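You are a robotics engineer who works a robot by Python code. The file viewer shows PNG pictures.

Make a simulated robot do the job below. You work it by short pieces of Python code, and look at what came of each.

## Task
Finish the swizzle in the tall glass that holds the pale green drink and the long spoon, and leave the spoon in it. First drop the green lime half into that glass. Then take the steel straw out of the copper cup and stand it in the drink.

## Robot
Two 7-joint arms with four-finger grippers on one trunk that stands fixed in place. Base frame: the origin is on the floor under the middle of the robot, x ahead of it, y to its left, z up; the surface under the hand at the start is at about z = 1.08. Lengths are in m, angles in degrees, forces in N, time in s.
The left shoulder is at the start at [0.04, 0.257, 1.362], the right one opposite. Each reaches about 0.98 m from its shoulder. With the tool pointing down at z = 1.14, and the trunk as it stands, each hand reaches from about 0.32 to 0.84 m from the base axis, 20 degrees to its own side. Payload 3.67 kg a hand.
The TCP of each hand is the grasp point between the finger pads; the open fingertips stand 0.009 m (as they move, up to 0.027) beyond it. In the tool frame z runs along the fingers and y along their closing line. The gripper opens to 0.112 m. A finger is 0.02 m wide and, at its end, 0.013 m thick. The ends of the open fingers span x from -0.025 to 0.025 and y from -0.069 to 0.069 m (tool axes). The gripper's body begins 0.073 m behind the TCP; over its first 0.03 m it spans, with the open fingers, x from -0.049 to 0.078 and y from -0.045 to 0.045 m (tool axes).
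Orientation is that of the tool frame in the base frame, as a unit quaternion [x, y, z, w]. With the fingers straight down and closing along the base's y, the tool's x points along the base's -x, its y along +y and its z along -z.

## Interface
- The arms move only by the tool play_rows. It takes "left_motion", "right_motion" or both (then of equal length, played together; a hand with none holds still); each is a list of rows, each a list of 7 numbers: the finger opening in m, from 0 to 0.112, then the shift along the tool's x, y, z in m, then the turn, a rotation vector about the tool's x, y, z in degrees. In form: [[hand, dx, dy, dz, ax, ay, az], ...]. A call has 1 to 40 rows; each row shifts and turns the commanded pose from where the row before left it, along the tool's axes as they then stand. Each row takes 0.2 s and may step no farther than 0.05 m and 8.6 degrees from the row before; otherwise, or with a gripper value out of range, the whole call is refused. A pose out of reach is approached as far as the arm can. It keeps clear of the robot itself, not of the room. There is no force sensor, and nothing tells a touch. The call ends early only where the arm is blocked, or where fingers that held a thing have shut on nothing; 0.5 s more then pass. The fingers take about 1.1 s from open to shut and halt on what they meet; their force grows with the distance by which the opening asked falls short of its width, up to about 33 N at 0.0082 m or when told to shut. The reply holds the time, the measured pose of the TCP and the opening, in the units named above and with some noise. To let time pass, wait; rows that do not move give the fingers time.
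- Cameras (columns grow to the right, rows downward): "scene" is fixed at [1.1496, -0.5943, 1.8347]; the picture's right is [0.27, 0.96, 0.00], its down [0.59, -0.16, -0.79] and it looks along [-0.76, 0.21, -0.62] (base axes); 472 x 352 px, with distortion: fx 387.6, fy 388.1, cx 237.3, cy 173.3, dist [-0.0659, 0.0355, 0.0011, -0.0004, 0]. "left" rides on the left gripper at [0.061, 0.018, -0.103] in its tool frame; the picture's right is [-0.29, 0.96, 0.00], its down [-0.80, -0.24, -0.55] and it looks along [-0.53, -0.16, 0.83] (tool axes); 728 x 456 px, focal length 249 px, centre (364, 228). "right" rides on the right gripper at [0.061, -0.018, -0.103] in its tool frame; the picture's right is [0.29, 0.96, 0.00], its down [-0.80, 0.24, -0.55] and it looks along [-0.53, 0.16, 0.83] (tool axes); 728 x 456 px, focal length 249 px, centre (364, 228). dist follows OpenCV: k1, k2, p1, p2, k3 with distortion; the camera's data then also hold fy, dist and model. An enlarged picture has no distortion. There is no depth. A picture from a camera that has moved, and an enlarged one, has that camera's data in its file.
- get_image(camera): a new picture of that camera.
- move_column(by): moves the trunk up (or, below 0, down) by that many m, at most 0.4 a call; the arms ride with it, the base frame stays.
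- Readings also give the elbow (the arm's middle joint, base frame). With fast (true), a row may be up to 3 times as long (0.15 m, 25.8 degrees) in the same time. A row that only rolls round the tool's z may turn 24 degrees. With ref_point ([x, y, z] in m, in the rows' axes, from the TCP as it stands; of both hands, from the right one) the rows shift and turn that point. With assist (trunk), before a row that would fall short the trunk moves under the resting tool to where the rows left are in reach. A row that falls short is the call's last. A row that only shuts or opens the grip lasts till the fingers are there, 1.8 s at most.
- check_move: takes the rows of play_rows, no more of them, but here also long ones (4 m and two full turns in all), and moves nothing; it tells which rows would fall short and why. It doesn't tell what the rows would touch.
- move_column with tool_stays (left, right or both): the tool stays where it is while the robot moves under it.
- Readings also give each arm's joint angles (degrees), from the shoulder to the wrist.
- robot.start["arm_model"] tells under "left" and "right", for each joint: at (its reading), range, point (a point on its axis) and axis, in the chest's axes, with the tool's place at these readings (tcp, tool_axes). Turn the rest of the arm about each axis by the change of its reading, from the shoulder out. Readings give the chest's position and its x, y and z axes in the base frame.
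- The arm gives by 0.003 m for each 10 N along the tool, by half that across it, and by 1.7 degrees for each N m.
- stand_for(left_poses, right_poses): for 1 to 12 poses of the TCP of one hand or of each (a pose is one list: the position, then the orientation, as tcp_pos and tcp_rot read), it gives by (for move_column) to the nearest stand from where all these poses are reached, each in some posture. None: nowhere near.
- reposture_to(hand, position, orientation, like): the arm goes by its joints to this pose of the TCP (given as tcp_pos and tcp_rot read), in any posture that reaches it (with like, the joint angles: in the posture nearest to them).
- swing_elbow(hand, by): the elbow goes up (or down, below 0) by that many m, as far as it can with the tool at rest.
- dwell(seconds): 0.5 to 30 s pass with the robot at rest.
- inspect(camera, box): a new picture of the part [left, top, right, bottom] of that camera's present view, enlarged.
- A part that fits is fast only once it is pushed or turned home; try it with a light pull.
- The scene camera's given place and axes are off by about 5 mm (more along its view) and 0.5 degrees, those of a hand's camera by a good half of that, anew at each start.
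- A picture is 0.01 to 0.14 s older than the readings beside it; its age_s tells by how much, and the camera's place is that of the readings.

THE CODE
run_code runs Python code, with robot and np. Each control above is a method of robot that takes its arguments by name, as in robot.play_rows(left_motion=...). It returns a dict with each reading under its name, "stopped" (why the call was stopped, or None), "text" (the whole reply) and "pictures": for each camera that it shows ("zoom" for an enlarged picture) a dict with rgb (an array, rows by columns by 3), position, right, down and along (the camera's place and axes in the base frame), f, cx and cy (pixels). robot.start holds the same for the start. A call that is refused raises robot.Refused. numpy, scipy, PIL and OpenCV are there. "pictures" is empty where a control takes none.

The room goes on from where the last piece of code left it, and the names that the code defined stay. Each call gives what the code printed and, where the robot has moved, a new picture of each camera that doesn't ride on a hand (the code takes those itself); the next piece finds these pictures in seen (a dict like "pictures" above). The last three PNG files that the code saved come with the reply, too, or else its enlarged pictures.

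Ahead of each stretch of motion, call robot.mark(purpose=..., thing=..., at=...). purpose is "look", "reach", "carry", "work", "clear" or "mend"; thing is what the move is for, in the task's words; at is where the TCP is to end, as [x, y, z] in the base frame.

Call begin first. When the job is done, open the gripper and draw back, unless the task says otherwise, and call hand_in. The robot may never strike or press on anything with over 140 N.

Request:
begin()

```text
The code runs in /workdir/runs/start0.
clock: 0.0
left_tcp_pos: [0.352, -0.0261, 1.4867]
left_tcp_rot: [0.0, 1.0, 0.0, -0.001]
left_grip_width: 0.1119
left_joint angles: [117.3, 17.8, -67.1, 98.3, -56.9, 113.9, -86.9]
left_elbow: [0.3374, 0.3354, 1.5328]
right_tcp_pos: [0.2997, -0.4112, 1.4245]
right_tcp_rot: [-0.001, 1.0, 0.001, 0.0]
right_grip_width: 0.1122
right_joint angles: [40.6, 124.7, -6.6, 124.1, -45.8, 103.4, -155.5]
right_elbow: [-0.0658, -0.5499, 1.5304]
trunk travel left (down, up): [-0.482, 0.031]
chest position: [0.0035, -0.0028, 1.3611]
chest axes: [[1.0, 0.0002, -0.0029], [-0.0002, 1.0, 0.0017], [0.0029, -0.0017, 1.0]]
at 0 s; pictures: scene
```

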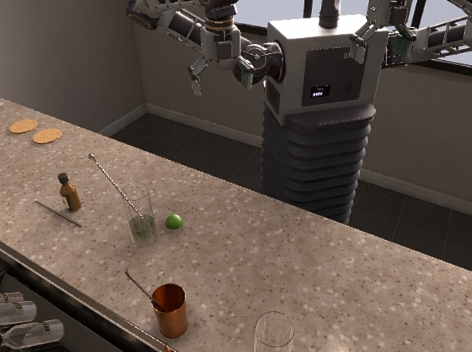

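```python
from PIL import Image
print(robot.start.keys())
print(robot.start['arm_model'])
def save(p,name): Image.fromarray(p['rgb']).save(name)
s=robot.start['pictures']['scene']
print({k:v for k,v in s.items() if k!='rgb'})
r=robot.inspect(camera='scene',box=[70,135,210,255]); z1=r['pictures']['zoom']; save(z1,'z1.png'); print({k:v for k,v in z1.items() if k!='rgb'}, z1['rgb'].shape)
L0=robot.get_image(camera='left')['pictures']['left']; save(L0,'l0.png')
R0=robot.get_image(camera='right')['pictures']['right']; save(R0,'r0.png')
```

```text
dict_keys(['stopped', 'text', 'clock', 'left_tcp_pos', 'left_tcp_rot', 'left_grip_width', 'left_joint angles', 'left_elbow', 'right_tcp_pos', 'right_tcp_rot', 'right_grip_width', 'right_joint angles', 'right_elbow', 'trunk travel left (down, up)', 'chest position', 'chest axes', 'pictures', 'arm_model'])
{'left': {'at': [117.34, 17.78, -67.13, 98.27, -56.87, 113.95, -86.86], 'range': [[-66.0, 170.0], [-23.0, 147.0], [-147.0, 147.0], [2.0, 144.0], [-164.0, 164.0], [-115.0, 115.0], [-172.0, 172.0]], 'point': [[0.0361, 0.1834, 0.0007], [0.0361, 0.2589, 0.0006], [0.1252, 0.2912, 0.0469], [0.3352, 0.3382, 0.1704], [0.3559, 0.2274, 0.2388], [0.3418, -0.0203, 0.3497], [0.3421, -0.0204, 0.2947]], 'axis': [[0.0, -1.0, 0.0017], [-0.4619, 0.0015, 0.8869], [-0.8446, -0.3062, -0.4393], [0.5308, -0.3713, -0.7618], [0.052, 0.9115, -0.4081], [0.9985, -0.0548, 0.0049], [-0.0048, 0.0026, 1.0]], 'slides': [False, False, False, False, False, False, False], 'tcp': [0.3429, -0.0208, 0.1282], 'tool_axes': [[-1.0, -0.0001, -0.0048], [-0.0001, 1.0, -0.0026], [0.0048, -0.0026, -1.0]]}, 'right': {'at': [40.63, 124.73, -6.65, 124.06, -45.82, 103.44, -155.45], 'range': [[-66.0, 170.0], [-23.0, 147.0], [-147.0, 147.0], [2.0, 144.0], [-164.0, 164.0], [-115.0, 115.0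], [-172.0, 172.0]], 'point': [[0.0361, -0.1787, 0.0013], [0.0361, -0.2542, 0.0015], [-0.0031, -0.3408, 0.0471], [-0.0684, -0.5449, 0.1722], [0.0492, -0.5161, 0.2244], [0.2891, -0.4058, 0.2885], [0.2894, -0.4061, 0.2335]], 'axis': [[0.0, -1.0, 0.0017], [-0.757, -0.0011, -0.6534], [-0.3723, -0.8211, 0.4327], [-0.4458, 0.5671, 0.6926], [0.8829, 0.406, 0.2358], [-0.4164, 0.9091, -0.0062], [0.0057, -0.0042, -1.0]], 'slides': [False, False, False, False, False, False, False], 'tcp': [0.2904, -0.4068, 0.067], 'tool_axes': [[-1.0, -0.0011, -0.0057], [-0.0011, 1.0, -0.0042], [0.0057, -0.0042, -1.0]]}}
{'position': array([ 1.1496, -0.5943,  1.8347]), 'right': array([0.2669, 0.9637, 0.    ]), 'down': array([ 0.5932, -0.1643, -0.7881]), 'along': array([-0.7596,  0.2103, -0.6155]), 'f': 387.6, 'cx': 237.3, 'cy': 173.3, 'fy': 388.1, 'dist': array([-0.0659,  0.0355,  0.0011, -0.0004,  0.    ]), 'model': 'radial', 'age_s': 0.097}
{'position': array([ 1.1496, -0.5943,  1.8347]), 'right': array([0.2669, 0.9637, 0.    ]), 'down': array([ 0.5932, -0.1643, -0.7881]), 'along': array([-0.7596,  0.2103, -0.6155]), 'f': 1120.3, 'cx': 520.2, 'cy': 112.0, 'age_s': 0.097} (351, 472, 3)
at 0 s; pictures: z1.png, l0.png, r0.png
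```

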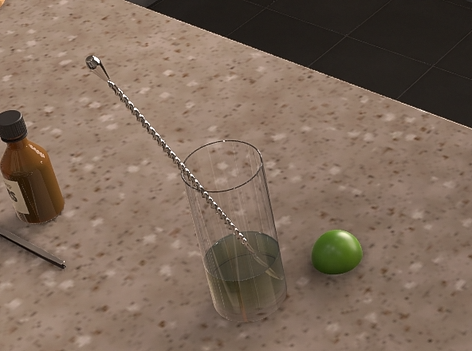

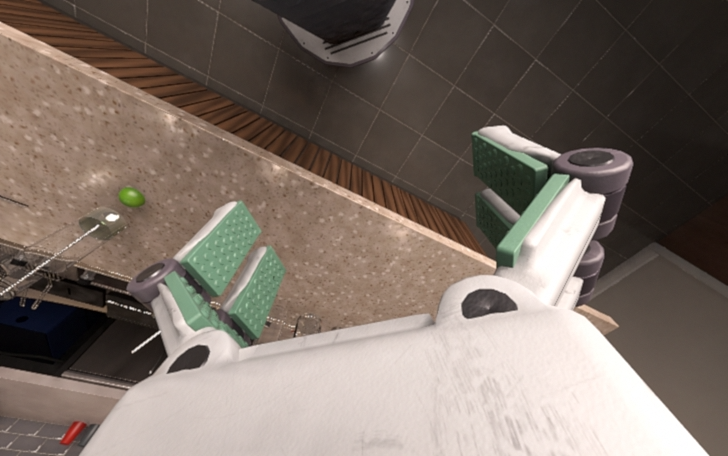

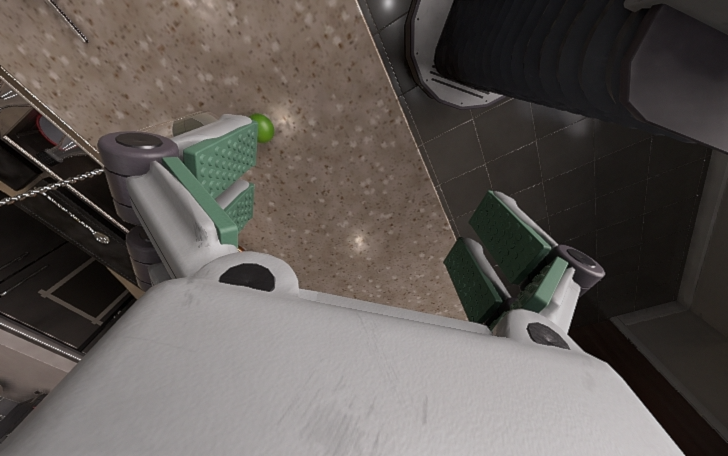

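```python
def insp(cam,box,name,scale=2):
    z=robot.inspect(camera=cam,box=box)['pictures']['zoom']
    im=Image.fromarray(z['rgb']); im=im.resize((im.width*scale,im.height*scale),Image.LANCZOS); im.save(name)
    return z
zc=insp('scene',[105,260,215,345],'zc.png')
zg=insp('scene',[110,175,200,250],'zg.png')
za=insp('scene',[0,0,472,352],'za.png',3)
for z in (zc,zg,za): print({k:v for k,v in z.items() if k in('f','cx','cy')}, z['rgb'].shape)
```

```text
{'f': 1556.2, 'cx': 550.7, 'cy': -348.5} (351, 472, 3)
{'f': 1799.9, 'cx': 620.6, 'cy': -7.9} (351, 472, 3)
{'f': 376.2, 'cx': 237.0, 'cy': 173.0} (351, 472, 3)
at 0 s; pictures: zc.png, zg.png, za.png
```

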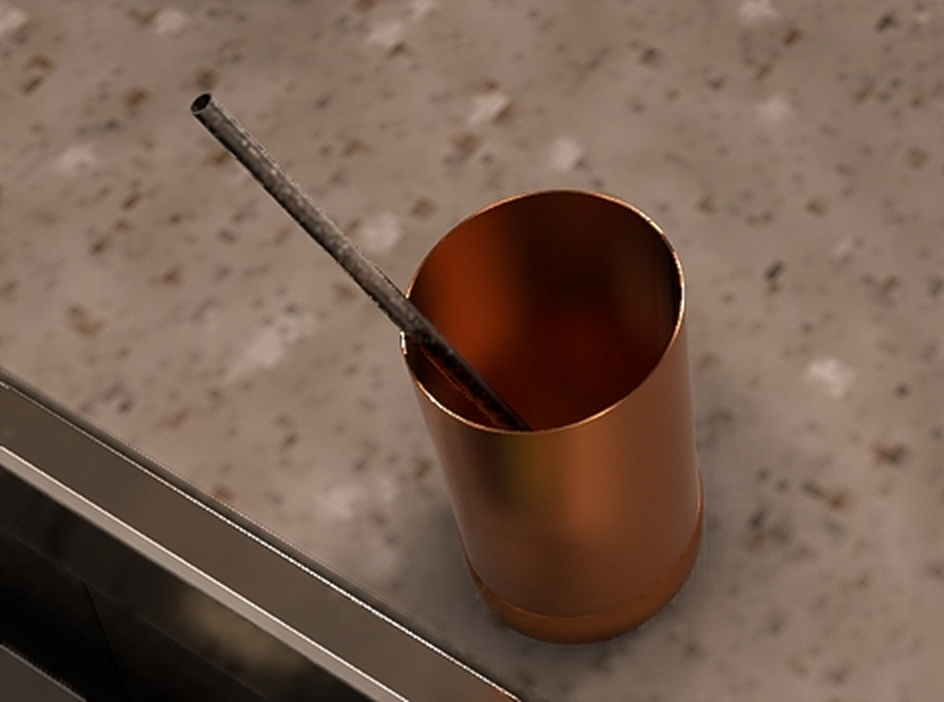

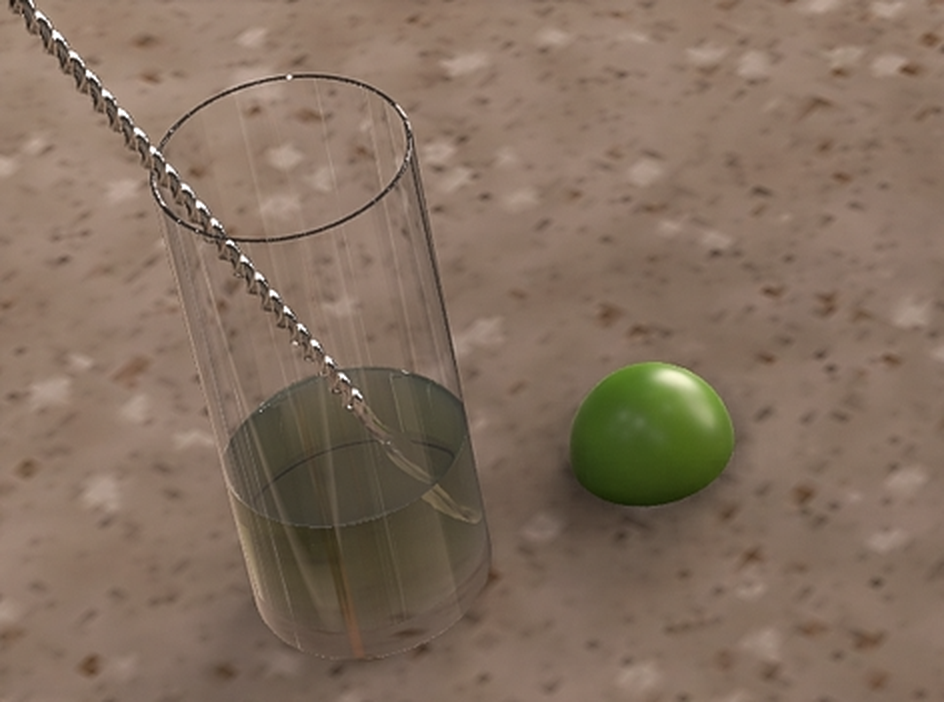

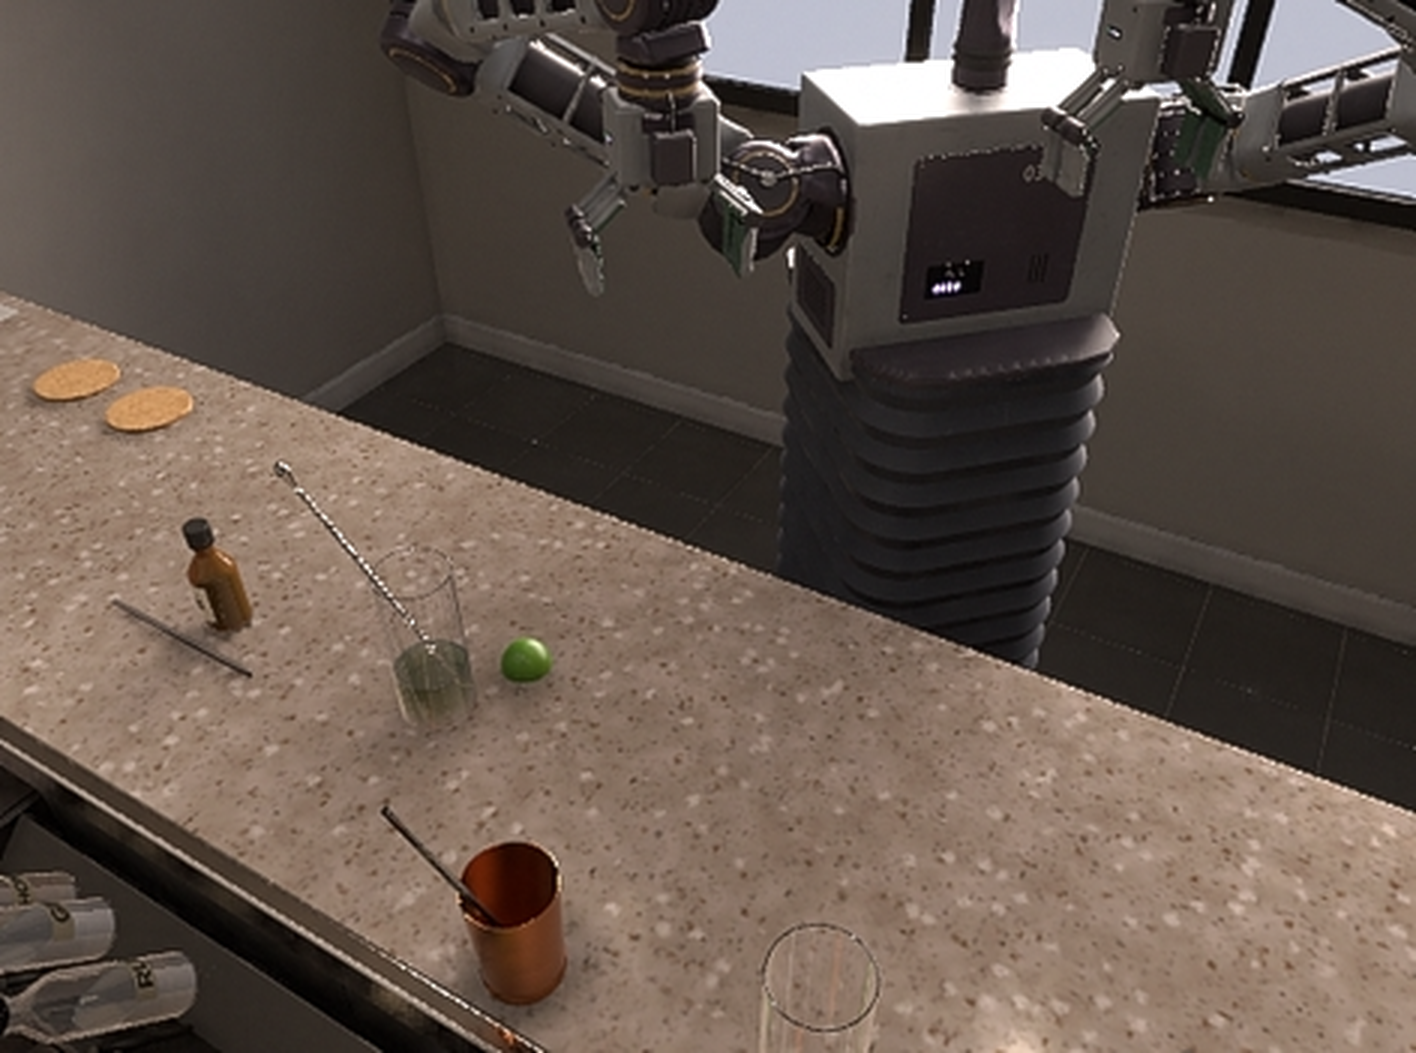

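```python
zl1=insp('left',[0,165,180,310],'zl1.png',2)
zl2=insp('left',[100,260,340,380],'zl2.png',2)
zr1=insp('right',[0,70,300,250],'zr1.png',2)
for z in (zl1,zl2,zr1): print({k:v for k,v in z.items() if k!='rgb'}, z['rgb'].shape)
```

```text
{'position': array([ 0.2914, -0.007 ,  1.5895]), 'right': array([ 2.886e-01,  9.575e-01, -6.000e-04]), 'down': array([ 0.7974, -0.24  ,  0.5537]), 'along': array([ 0.5299, -0.1604, -0.8327]), 'f': 782.6, 'cx': 1144.7, 'cy': 198.1, 'age_s': 0.031} (456, 728, 3)
{'position': array([ 0.2914, -0.007 ,  1.5895]), 'right': array([ 2.886e-01,  9.575e-01, -6.000e-04]), 'down': array([ 0.7974, -0.24  ,  0.5537]), 'along': array([ 0.5299, -0.1604, -0.8327]), 'f': 754.8, 'cx': 800.8, 'cy': -51.1, 'age_s': 0.031} (456, 728, 3)
{'position': array([ 0.2381, -0.4315,  1.5268]), 'right': array([-0.2896,  0.9571, -0.0015]), 'down': array([0.7971, 0.2421, 0.5532]), 'along': array([ 0.5298,  0.159 , -0.8331]), 'f': 603.8, 'cx': 883.3, 'cy': 393.0, 'age_s': 0.024} (456, 728, 3)
at 0 s; pictures: zl1.png, zl2.png, zr1.png
```

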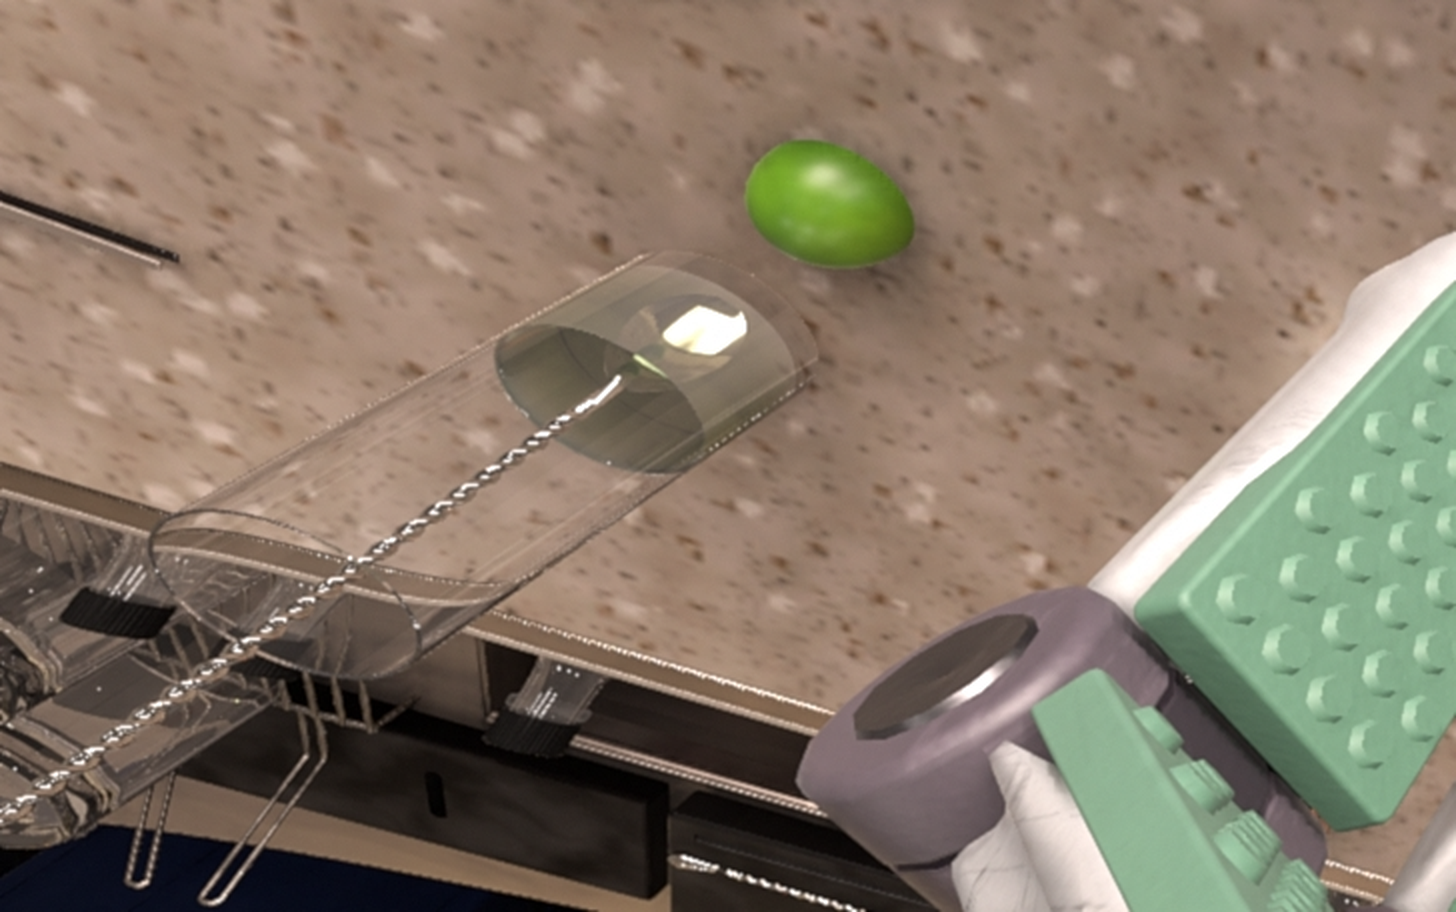

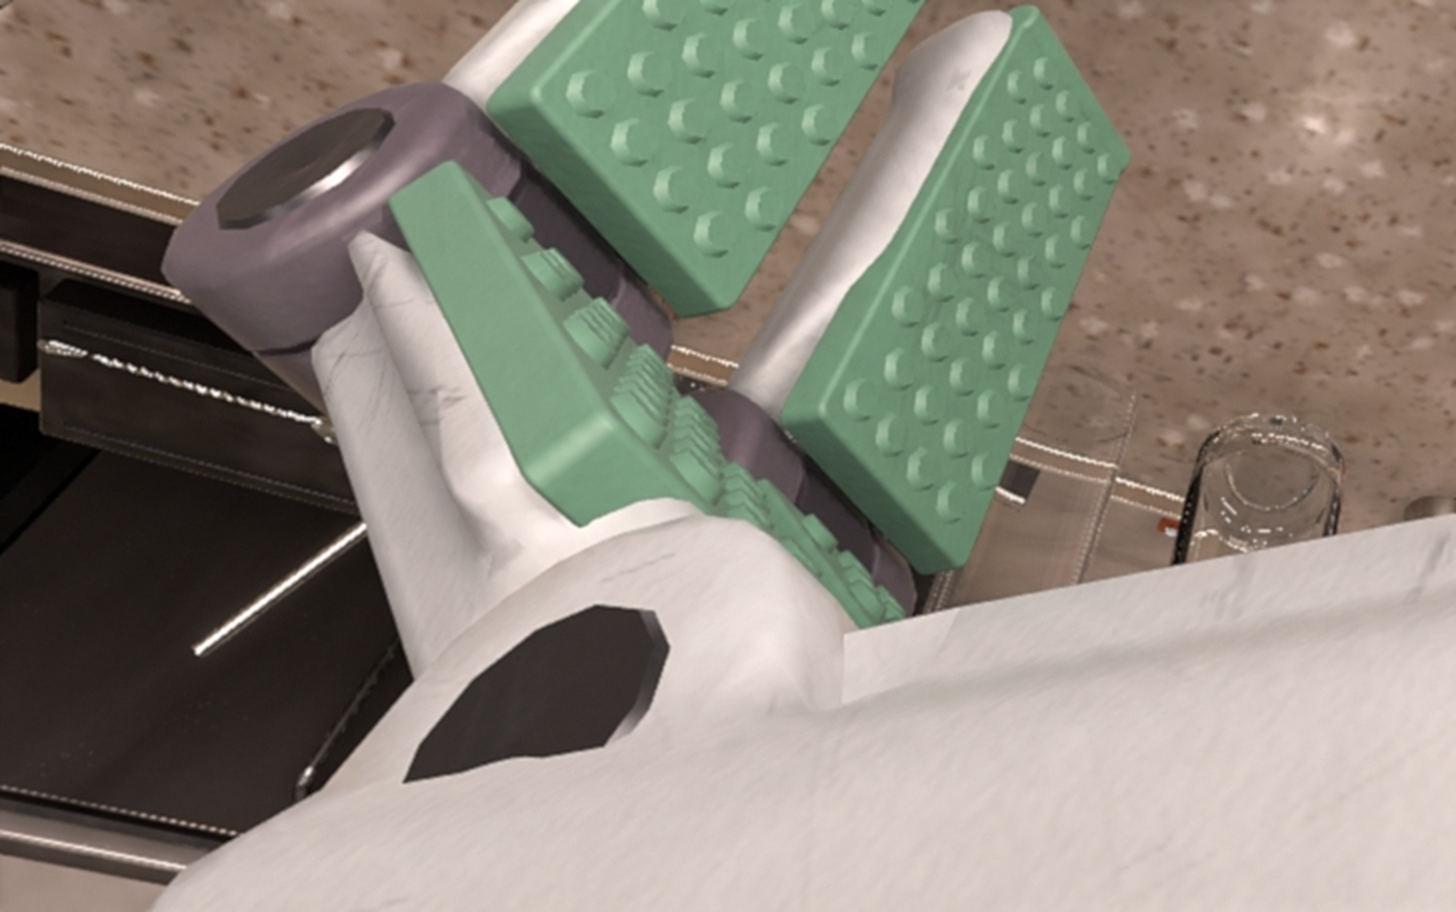

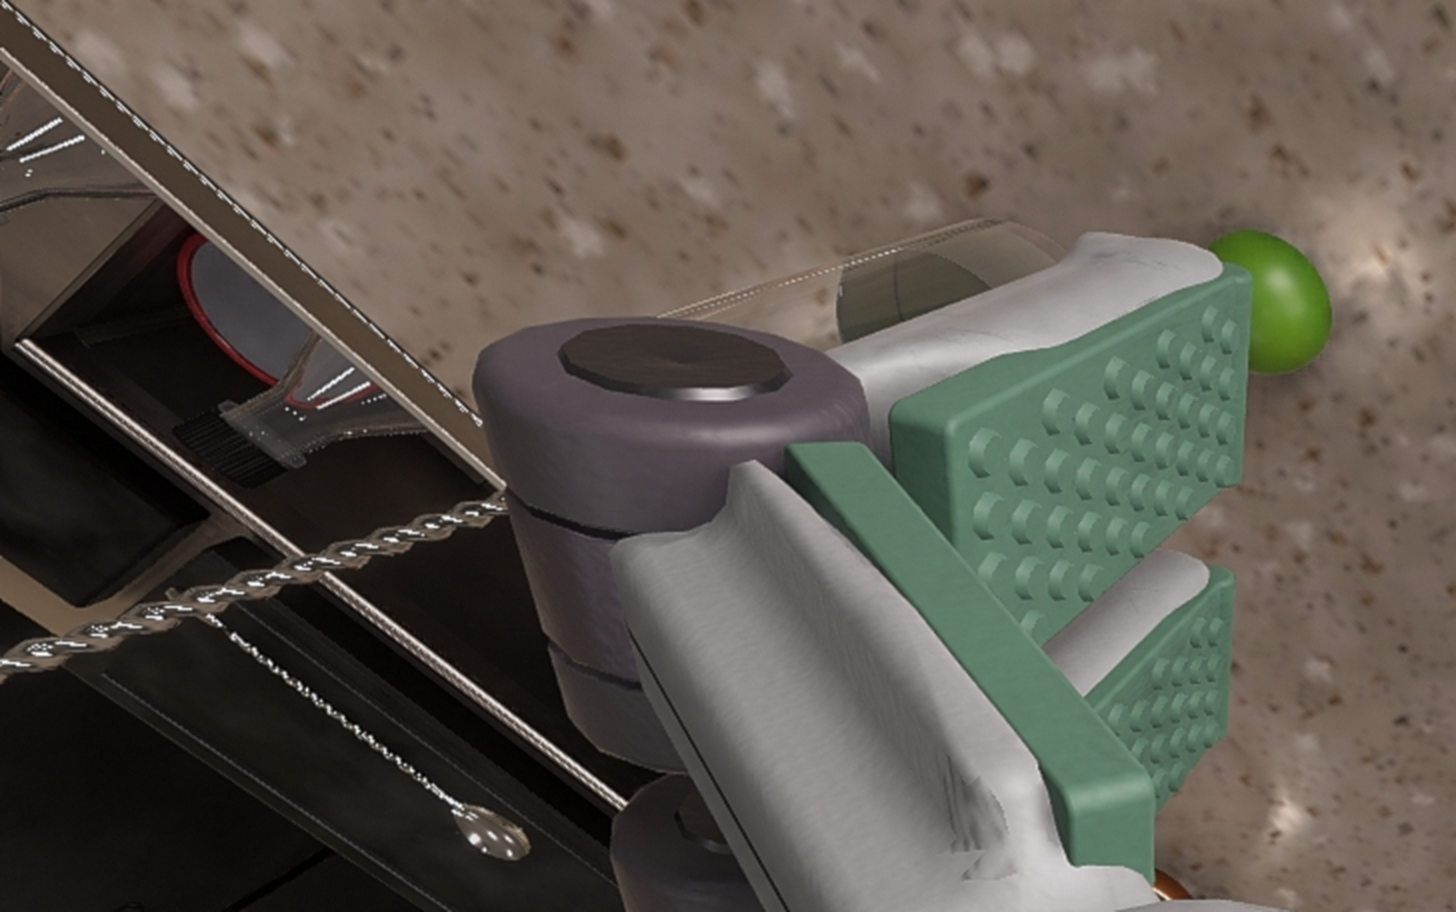

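```python
import cv2
from scipy.optimize import least_squares
from scipy.spatial.transform import Rotation as Rot, Slerp
np.set_printoptions(precision=4,suppress=True,linewidth=160)
def ray(p,u,v,sc=1):
    u=(u+0.5)/sc-0.5; v=(v+0.5)/sc-0.5
    x=(u-p['cx'])/p['f']; y=(v-p['cy'])/p.get('fy',p['f'])
    if 'dist' in p:
        K=np.array([[p['f'],0,p['cx']],[0,p['fy'],p['cy']],[0,0,1]])
        x,y=cv2.undistortPoints(np.array([[[u,v]]],float),K,np.array(p['dist']))[0,0]
    d=p['along']+x*p['right']+y*p['down']
    return np.array(p['position']),d/np.linalg.norm(d)
def proj(p,X,sc=1):
    X=np.atleast_2d(X)-p['position']
    z=X@p['along']; x=X@p['right']/z; y=X@p['down']/z
    if 'dist' in p:
        k1,k2,p1,p2,k3=p['dist']; r2=x*x+y*y; k=1+k1*r2+k2*r2*r2
        x,y=x*k+2*p1*x*y+p2*(r2+2*x*x), y*k+p1*(r2+2*y*y)+2*p2*x*y
    return (np.c_[p['f']*x+p['cx'],p.get('fy',p['f'])*y+p['cy']]+0.5)*sc-0.5
def tri(*rays):
    A=np.zeros((3,3));b=np.zeros(3)
    for o,d in rays:
        M=np.eye(3)-np.outer(d,d);A+=M;b+=M@o
    X=np.linalg.solve(A,b)
    return X,[round(float(np.linalg.norm(np.cross(X-o,d))),4) for o,d in rays]
def onz(r,z): o,d=r; return o+d*(z-o[2])/d[2]
print('lime',tri(ray(zg,652,435,2),ray(zl1,830,204,2),ray(zr1,1265,302,2)))
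print('straw top',tri(ray(zc,201,103,2),ray(zl2,197,651,2)))
print('loose straw end',tri(ray(z1,63,265),ray(zl1,177,258,2),ray(R0,87,41)))
def circ(c,r,n=360):
    a=np.linspace(0,2*np.pi,n,endpoint=False); return np.c_[c[0]+r*np.cos(a),c[1]+r*np.sin(a),np.full(n,c[2])]
def fitcirc(obs,x0):
    def res(x):
        out=[]
        for p,sc,pts in obs:
            for u,v in pts:
                r=ray(p,u,v,sc); X=onz(r,x[2]); out.append(np.hypot(*(X[:2]-x[:2]))-x[3])
        return out
    s=least_squares(res,x0); return s.x,np.array(s.fun)
rim_s=[(289,76),(350,82),(400,108),(412,140),(390,185),(330,226),(260,241),(200,232),(160,205),(151,175),(175,128),(230,90)]
rim_l=[(152,545),(170,517),(205,510),(270,522),(340,555),(400,600),(419,640),(400,672),(355,678),(290,665),(200,615),(165,580)]
print('rim',fitcirc([(zg,2,rim_s),(zl1,2,rim_l)],[0.5,-0.6,1.22,0.03]))
liq_s=[(370,367),(420,378),(460,405),(468,430),(440,480),(390,515),(320,527),(260,513),(226,470),(240,430),(290,388)]
liq_l=[(496,360),(510,333),(545,324),(600,340),(680,392),(704,435),(690,465),(655,472),(600,460),(540,425),(505,388)]
print('liq',fitcirc([(zg,2,liq_s),(zl1,2,liq_l)],[0.5,-0.6,1.12,0.03]))
```

```text
lime (array([ 0.3802, -0.5678,  1.089 ]), [0.0089, 0.0056, 0.0059])
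straw top (array([ 0.671 , -0.6742,  1.2688]), [0.0048, 0.0048])
loose straw end (array([ 0.3302, -0.8111,  1.0895]), [0.0066, 0.0045, 0.0039])
rim (array([ 0.4163, -0.6483,  1.2425,  0.0323]), array([-0.0045, -0.0016,  0.0031,  0.0053,  0.006 ,  0.006 ,  0.0043,  0.0013, -0.0019, -0.0046, -0.0078, -0.0067,  0.0059,  0.0053,  0.0038,  0.0003, -0.0041,
       -0.0058, -0.0071, -0.0053, -0.0027,  0.001 ,  0.0042,  0.0056]))
liq (array([ 0.4159, -0.6481,  1.1397,  0.0314]), array([-0.0047, -0.0011,  0.0045,  0.0067,  0.0065,  0.0063,  0.0034,  0.0002, -0.0037, -0.0077, -0.0092,  0.0069,  0.0058,  0.0035, -0.0025, -0.0079, -0.0079,
       -0.0058, -0.0034,  0.    ,  0.0037,  0.0064]))
at 0 s; pictures: none, as the robot has not moved
```

```python
def ortho(p,x0,x1,y0,y1,z,res=0.001):
    xs=np.arange(x1,x0,-res); ys=np.arange(y1,y0,-res)
    Xg,Yg=np.meshgrid(xs,ys,indexing='ij')
    P=np.c_[Xg.ravel(),Yg.ravel(),np.full(Xg.size,z)]
    uv=proj(p,P); bad=((P-p['position'])@p['along'])<=0; uv[bad]=-10
    uv=uv.reshape(*Xg.shape,2).astype(np.float32)
    return cv2.remap(p['rgb'],uv[...,0],uv[...,1],cv2.INTER_CUBIC)
zs2=robot.inspect(camera='scene',box=[0,110,320,352])['pictures']['zoom']
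ims=[ortho(p,0.0,0.85,-1.1,-0.2,1.08,0.0015) for p in (zs2,L0,R0)]
Image.fromarray(np.hstack(ims)).save('o.png')
```

```text
at 0 s; pictures: o.png
```

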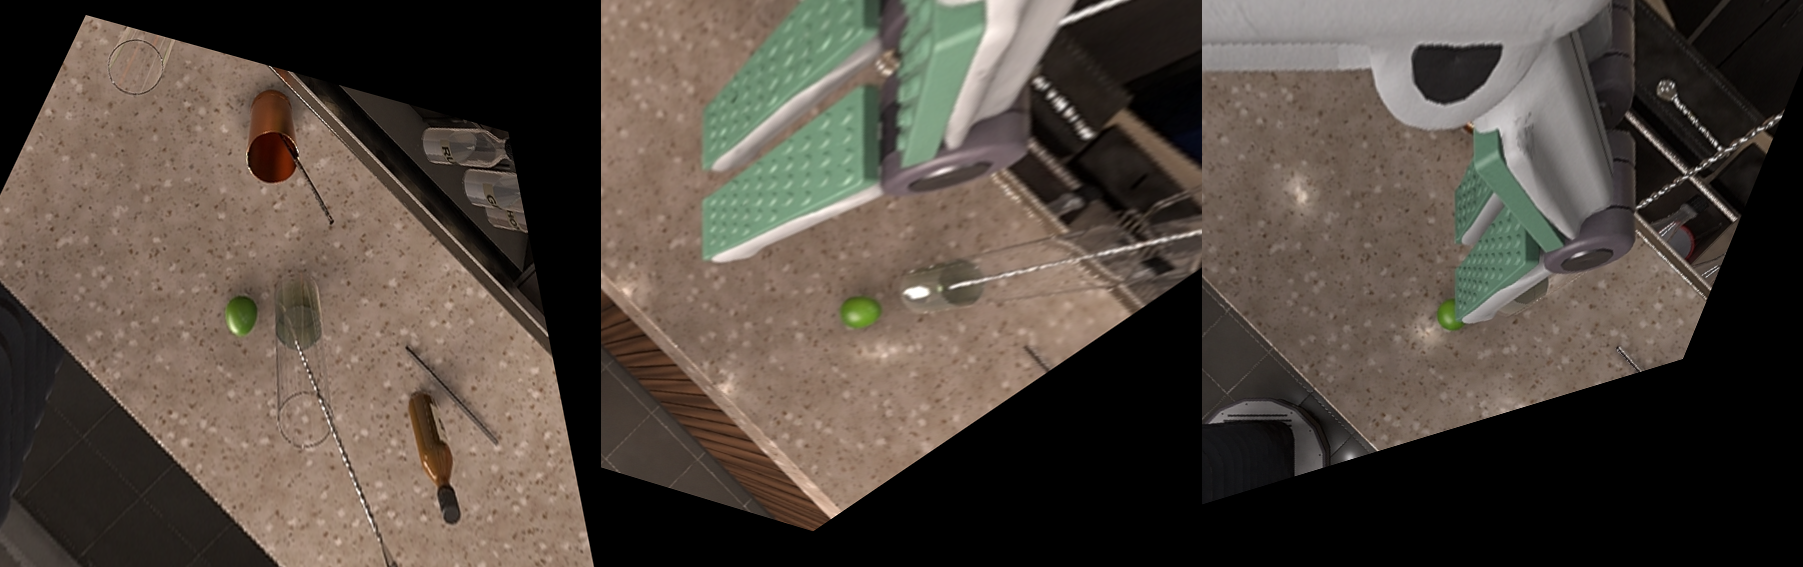

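```python
def tiles(cam,boxes): return [robot.inspect(camera=cam,box=b)['pictures']['zoom'] for b in boxes]
TS=tiles('scene',[[x,y,x+160,y+120] for x,y in [(0,110),(40,180),(140,150),(150,230),(260,200),(310,230),(60,230)]])
TL=tiles('left',[[0,30,240,180],[0,130,240,280],[220,150,480,310]])
TR=tiles('right',[[0,0,240,150],[180,0,420,150],[220,140,480,310]])
X0,X1,Y0,Y1,RES=0.0,0.9,-1.1,0.1,0.001
def mosaic(ts,z,fix=None):
    out=None
    for t in ts:
        o=ortho(fix(t) if fix else t,X0,X1,Y0,Y1,z,RES)
        m=cv2.erode((o.sum(2)>0).astype(np.uint8),np.ones((7,7),np.uint8))>0
        if out is None: out=np.zeros_like(o)
        out[m]=o[m]
    return out
def hp(im):
    g=cv2.cvtColor(im,cv2.COLOR_RGB2GRAY).astype(np.float32)
    return cv2.GaussianBlur(g,(0,0),1.2)-cv2.GaussianBlur(g,(0,0),8)
def match(A,B,z,w=24,s=24,step=24,th=0.6):
    a,b=hp(A),hp(B); out=[]
    for i in range(w+s,a.shape[0]-w-s,step):
        for j in range(w+s,a.shape[1]-w-s,step):
            if A[i-w:i+w,j-w:j+w].sum(2).min()<60 or B[i-w:i+w,j-w:j+w].sum(2).min()<60: continue
            r=cv2.matchTemplate(b[i-w-s:i+w+s,j-w-s:j+w+s],a[i-w:i+w,j-w:j+w],cv2.TM_CCOEFF_NORMED)
            _,mx,_,(jj,ii)=cv2.minMaxLoc(r)
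            if mx<th or not(0<ii<2*s and 0<jj<2*s): continue
            r2=r.copy(); r2[max(0,ii-6):ii+7,max(0,jj-6):jj+7]=0
            if r2.max()>mx-0.15: continue
            di=ii-s+0.5*(r[ii-1,jj]-r[ii+1,jj])/(r[ii-1,jj]-2*mx+r[ii+1,jj]); dj=jj-s+0.5*(r[ii,jj-1]-r[ii,jj+1])/(r[ii,jj-1]-2*mx+r[ii,jj+1])
            out.append([X1-i*RES,Y1-j*RES,z,X1-(i+di)*RES,Y1-(j+dj)*RES,z])
    return np.array(out)
MS,ML,MR=[mosaic(t,1.08) for t in (TS,TL,TR)]
mSL,mSR,mLR=match(MS,ML,1.08),match(MS,MR,1.08),match(ML,MR,1.08)
for m in (mSL,mSR,mLR): print(len(m),np.median(m[:,3:]-m[:,:3],0),np.std(m[:,3:]-m[:,:3],0))
Image.fromarray(np.hstack([MS,ML,MR])).resize((1800,450)).save('o.png')
```

```text
305 [-0.0018 -0.0169  0.    ] [0.0018 0.0023 0.    ]
294 [-0.008 -0.014  0.   ] [0.0039 0.0019 0.    ]
239 [-0.0061  0.0033  0.    ] [0.0032 0.004  0.    ]
at 0 s; pictures: o.png
```

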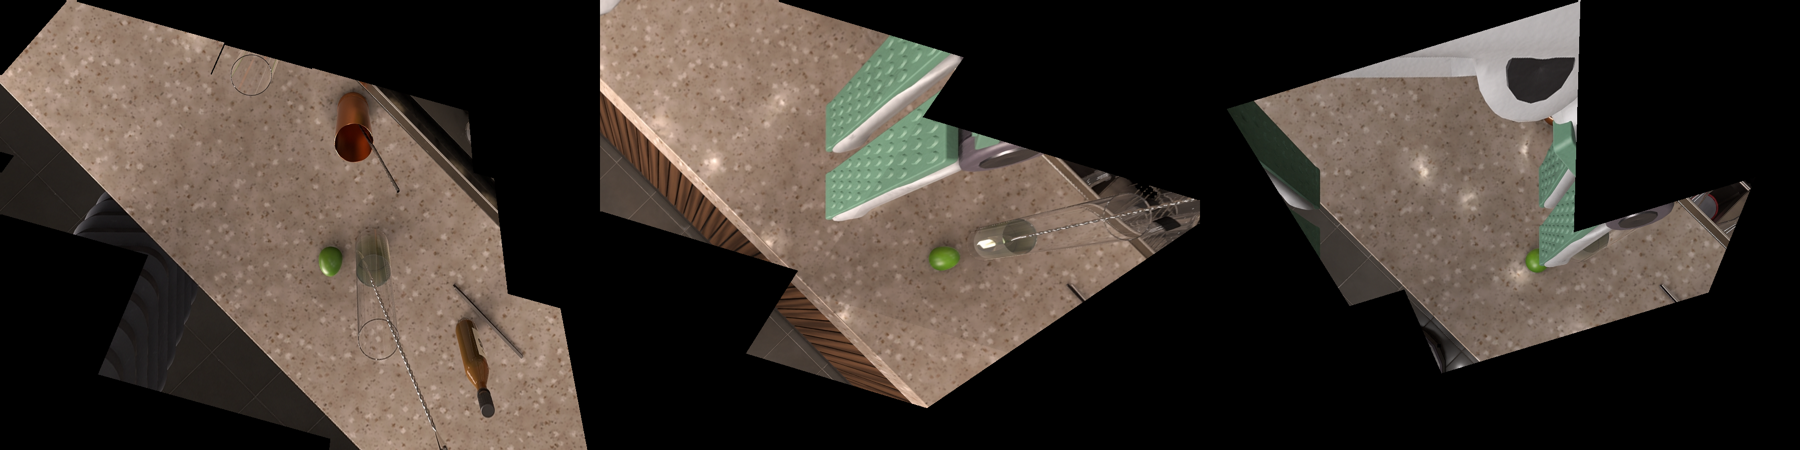

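```python
def camR(p): return np.c_[p['right'],p['down'],p['along']]
def fixcam(p,c):
    R=camR(p); R2=R@Rot.from_rotvec(c[:3]).as_matrix(); q=dict(p)
    q['position']=p['position']+R@c[3:6]; q['right'],q['down'],q['along']=R2.T
    return q
def reproj(p,c,P,z):
    q=fixcam(p,c); d=(P-p['position'])@np.linalg.inv(camR(p)).T@camR(q).T
    return q['position']+d*((z-q['position'][2])/d[:,2])[:,None]
pairs=[(TS[0],0,TL[0],1,mSL),(TS[0],0,TR[0],2,mSR),(TL[0],1,TR[0],2,mLR)]
def BA(pairs):
    def res(x):
        C=x[:18].reshape(3,6); z=x[18]; out=[]
        for pa,ia,pb,ib,m in pairs:
            e=(reproj(pa,C[ia],m[:,:3],z)-reproj(pb,C[ib],m[:,3:],z))[:,:2].ravel()/0.001
            out.append(np.sign(e)*np.sqrt(2*(np.sqrt(1+e*e)-1))*np.sqrt(40/len(m)))
        sig=np.array([[np.radians(.5)]*3+[.005,.005,.008]]+[[np.radians(.3)]*3+[.003]*3]*2)
        out.append((C/sig).ravel()); out.append([(z-1.08)/0.005])
        return np.concatenate(out)
    s=least_squares(res,np.r_[np.zeros(18),1.08],x_scale=0.001)
    C=s.x[:18].reshape(3,6); z=s.x[18]
    for pa,ia,pb,ib,m in pairs:
        e=(reproj(pa,C[ia],m[:,:3],z)-reproj(pb,C[ib],m[:,3:],z))[:,:2]; print(ia,ib,len(m),np.median(np.abs(e),0),np.median(e,0))
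    print(np.degrees(C[:,:3]),C[:,3:],z)
    return C,z
C,ZT=BA(pairs)
fS=lambda p:fixcam(p,C[0]); fL=lambda p:fixcam(p,C[1]); fR=lambda p:fixcam(p,C[2])
print('lime',tri(ray(fS(zg),652,435,2),ray(fL(zl1),830,204,2),ray(fR(zr1),1265,302,2)))
print('straw top',tri(ray(fS(zc),201,103,2),ray(fL(zl2),197,651,2)))
print('loose straw end',tri(ray(fS(z1),63,265),ray(fL(zl1),177,258,2),ray(fR(R0),87,41)))
print('rim',fitcirc([(fS(zg),2,rim_s),(fL(zl1),2,rim_l)],[0.5,-0.6,1.22,0.03]))
print('liq',fitcirc([(fS(zg),2,liq_s),(fL(zl1),2,liq_l)],[0.5,-0.6,1.12,0.03]))
a=onz(ray(fS(za),112,602,3),ZT+.003);b=onz(ray(fS(za),251,676,3),ZT+.003);print('loose',a,b,np.linalg.norm(a-b))
```

```text
0 1 305 [0.0001 0.0001] [-0. -0.]
0 2 294 [0.0001 0.0001] [0. 0.]
1 2 239 [0.0001 0.0001] [ 0. -0.]
[[-0.0335 -0.5457 -0.1579]
 [ 0.0667  0.503   0.1747]
 [-0.2653 -0.0904  0.2877]] [[-0.0026  0.0023  0.002 ]
 [-0.0011 -0.0015 -0.0004]
 [ 0.001   0.0029 -0.0005]] 1.0780469047098964
lime (array([ 0.3818, -0.5729,  1.0818]), [0.0004, 0.0009, 0.0011])
straw top (array([ 0.6723, -0.6805,  1.2623]), [0.0, 0.0])
loose straw end (array([ 0.3311, -0.8206,  1.0795]), [0.0008, 0.0012, 0.0004])
rim (array([ 0.4129, -0.6557,  1.2333,  0.0321]), array([ 0.0004, -0.0003,  0.0006,  0.0006, -0.0003, -0.    ,  0.0002,  0.0001,  0.0005,  0.0004, -0.0002,  0.0005, -0.0003,  0.0005,  0.0006, -0.0002, -0.0014,
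       -0.0001, -0.0001,  0.0003,  0.    , -0.    , -0.0011, -0.0007]))
liq (array([ 0.4128, -0.6556,  1.1293,  0.0308]), array([-0.0004, -0.0006,  0.0014,  0.0019,  0.0001,  0.0003, -0.0003,  0.0004,  0.0014,  0.0001, -0.0009,  0.0007,  0.0009,  0.0008, -0.0021, -0.0017, -0.0002,
        0.0004, -0.0002, -0.001 , -0.0012,  0.0001]))
loose [ 0.1917 -0.9595  1.081 ] [ 0.3341 -0.8209  1.081 ] 0.19868614235413495
at 0 s; pictures: none, as the robot has not moved
```

```python
def plane(p,a,b,sc):
    o,d1=ray(p,*a,sc);_,d2=ray(p,*b,sc);n=np.cross(d1,d2);n/=np.linalg.norm(n);return n,n@o
def line(*pl):
    N=np.array([p[0] for p in pl]);h=np.array([p[1] for p in pl])
    d=np.linalg.svd(N)[2][-1]; d*=np.sign(d[2])
    X=np.linalg.lstsq(np.vstack([N,[0,0,1]]),np.r_[h,1.2],rcond=None)[0]
    return X,d
def atz(l,z): return l[0]+l[1]*(z-l[0][2])/l[1][2]
spoon=line(plane(fS(z1),(110,82),(245,241),1),plane(fL(zl1),(3,812),(612,387),2),plane(fR(zr1),(3,664),(500,502),2))
print('spoon',spoon,atz(spoon,1.233),atz(spoon,1.129),atz(spoon,1.09), 'top',tri(spoon,ray(fS(z1),90,56)))
straw=line(plane(fS(zc),(201,103),(518,428),2),plane(fL(zl2),(197,653),(362,532),2))
print('straw',straw,atz(straw,1.085),atz(straw,1.19),np.degrees(np.arccos(straw[1][2])))
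cup_rim=[(555,189),(620,200),(668,240),(684,290),(665,350),(610,408),(525,432),(460,418),(415,378),(402,330),(425,262),(480,212)]
cup_base=[(704,520),(690,578),(640,625),(575,643),(520,632),(480,598)]
for z in (1.17,1.18,1.19,1.2):
    P=np.array([onz(ray(fS(zc),u,v,2),z) for u,v in cup_rim]); s=least_squares(lambda x:np.hypot(*(P[:,:2]-x[:2]).T)-x[2],[*P.mean(0)[:2],.03]); print(z,s.x)
P=np.array([onz(ray(fS(zc),u,v,2),ZT) for u,v in cup_base]); s=least_squares(lambda x:np.hypot(*(P[:,:2]-x[:2]).T)-x[2],[*P.mean(0)[:2],.03]); print('base',s.x)
zlime=insp('scene',[150,203,200,240],'zlime.png')
zlimeL=insp('left',[100,175,165,220],'zlimeL.png',1)
def limecontour(p):
    im=p['rgb'].astype(int); m=((im[...,1]-im[...,0]>4)&(im[...,1]-im[...,2]>0.45*im[...,1])).astype(np.uint8)
    cs,_=cv2.findContours(m,cv2.RETR_EXTERNAL,cv2.CHAIN_APPROX_NONE); c=max(cs,key=cv2.contourArea)[:,0]; return c[::max(1,len(c)//60)]
def dome(x):
    a,b=np.meshgrid(np.linspace(0,2*np.pi,90),np.linspace(0,np.pi/2,30))
    return np.c_[(x[0]+x[2]*np.cos(a)*np.cos(b)).ravel(),(x[1]+x[2]*np.sin(a)*np.cos(b)).ravel(),(ZT+x[3]*np.sin(b)).ravel()]
obs=[(fS(zlime),limecontour(zlime)),(fL(zlimeL),limecontour(zlimeL))]
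def res(x):
    o=[]
    for p,c in obs:
        h=cv2.convexHull(proj(p,dome(x)).astype(np.float32))
        o+=[cv2.pointPolygonTest(h,(float(u),float(v)),True) for u,v in c]
    return o
s=least_squares(res,[0.382,-0.573,0.022,0.022],diff_step=1e-3); print('lime',s.x,np.std(s.fun)); lime=s.x
```

```text
spoon (array([ 0.4171, -0.6696,  1.2   ]), array([ 0.1204, -0.311 ,  0.9428])) [ 0.4213 -0.6805  1.233 ] [ 0.408  -0.6462  1.129 ] [ 0.4031 -0.6333  1.09  ] top (array([ 0.439 , -0.7262,  1.373 ]), [0.0005, 0.0005])
straw (array([ 0.6846, -0.6514,  1.2   ]), array([-0.1678, -0.4135,  0.8949])) [ 0.7061 -0.5982  1.085 ] [ 0.6865 -0.6467  1.19  ] 26.502887312476304
1.17 [ 0.6793 -0.6154  0.034 ]
1.18 [ 0.6864 -0.6151  0.0335]
1.19 [ 0.6935 -0.6148  0.033 ]
1.2 [ 0.7006 -0.6145  0.0325]
base [ 0.6849 -0.6153  0.0308]
lime [ 0.3833 -0.5749  0.0235  0.0223] 6.406157557958172
at 0 s; pictures: zlime.png, zlimeL.png
```

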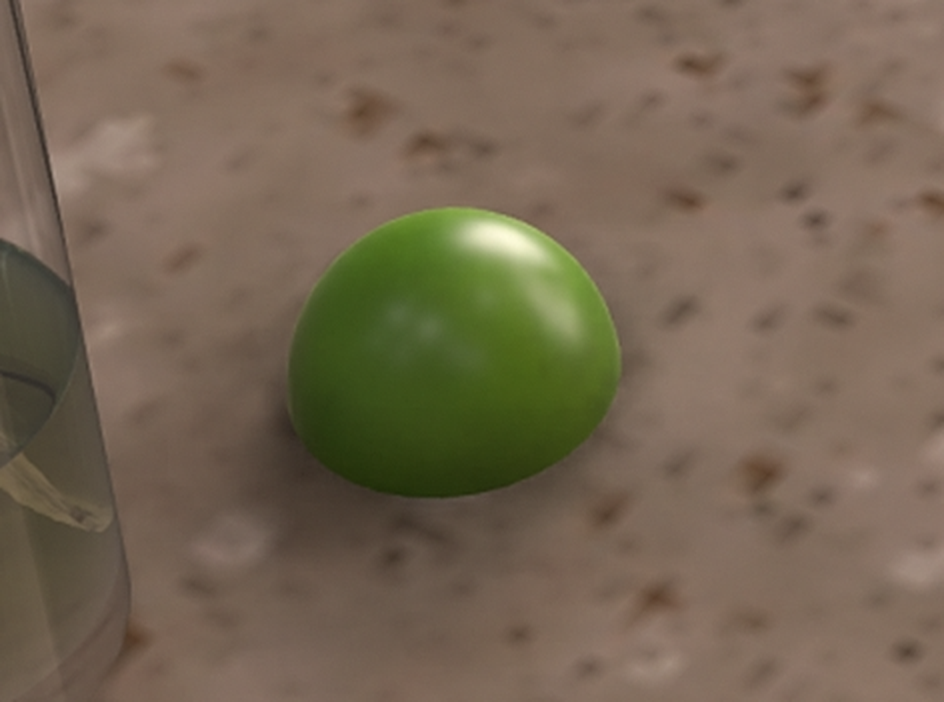

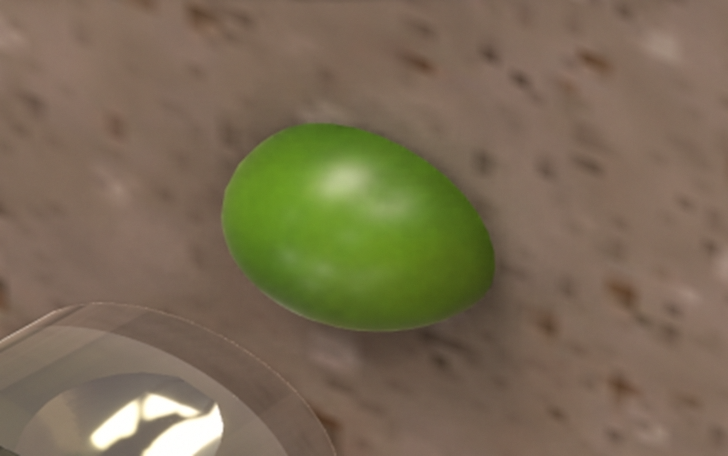

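```python
cS=(np.array([(455,207),(520,221),(570,255),(605,302),(621,365),(608,415),(560,462),(500,487),(430,497),(370,488),(320,463),(294,425),(289,370),(303,310),(340,255),(395,218)])+.5)/2-.5
cL=np.array([(320,123),(370,132),(420,157),(465,197),(490,238),(495,268),(480,297),(435,322),(380,331),(330,325),(280,304),(240,270),(223,225),(228,185),(255,148),(285,129)])
obs=[(fS(zlime),cS),(fL(zlimeL),cL)]
s=least_squares(res,[0.382,-0.573,0.022,0.022],diff_step=1e-3); print('lime',s.x,np.std(s.fun)); lime=s.x
ims=[]
for p,c in obs:
    im=p['rgb'].copy(); h=cv2.convexHull(proj(p,dome(lime)).astype(np.float32))
    cv2.polylines(im,[h.astype(np.int32)],True,(255,0,0),1); ims.append(cv2.resize(im,(728,int(728*im.shape[0]/im.shape[1]))))
Image.fromarray(np.vstack(ims)).save('o.png')
```

```text
lime [ 0.3832 -0.5735  0.0238  0.0253] 0.5828225432947646
at 0 s; pictures: o.png
```

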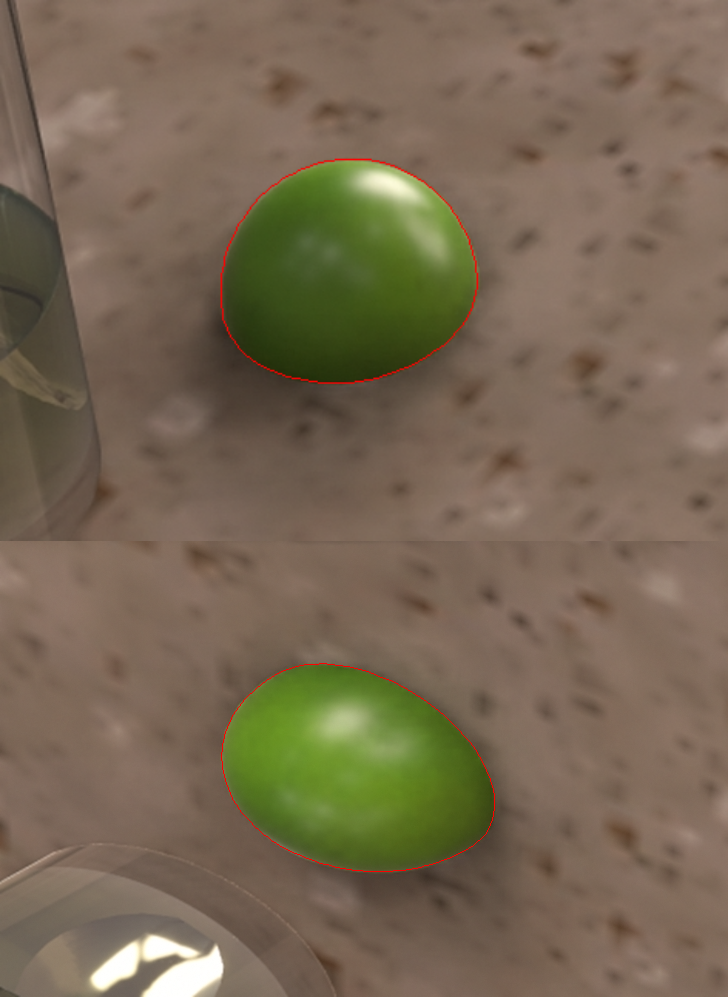

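```python
zh=insp('scene',[160,0,290,105],'zh.png',2)
zh2=insp('scene',[330,0,440,80],'zh2.png',2)
st=robot.start
def pose(r,h='right'): return np.array(r[h+'_tcp_pos']),Rot.from_quat(r[h+'_tcp_rot'])
p0,r0=pose(st)
im=np.array(Image.open('zh.png'))
for z in np.arange(0.02,-0.22,-0.02):
    pts=[p0+r0.apply([0,y,z]) for y in np.arange(-0.08,0.081,0.02)]
    for u,v in proj(fS(zh),np.array(pts),2): cv2.circle(im,(int(u),int(v)),2,(255,0,0) if abs(z)>1e-6 else (255,255,0),-1)
Image.fromarray(im).save('zh.png')
```

```text
at 0 s; pictures: zh2.png, zh.png
```

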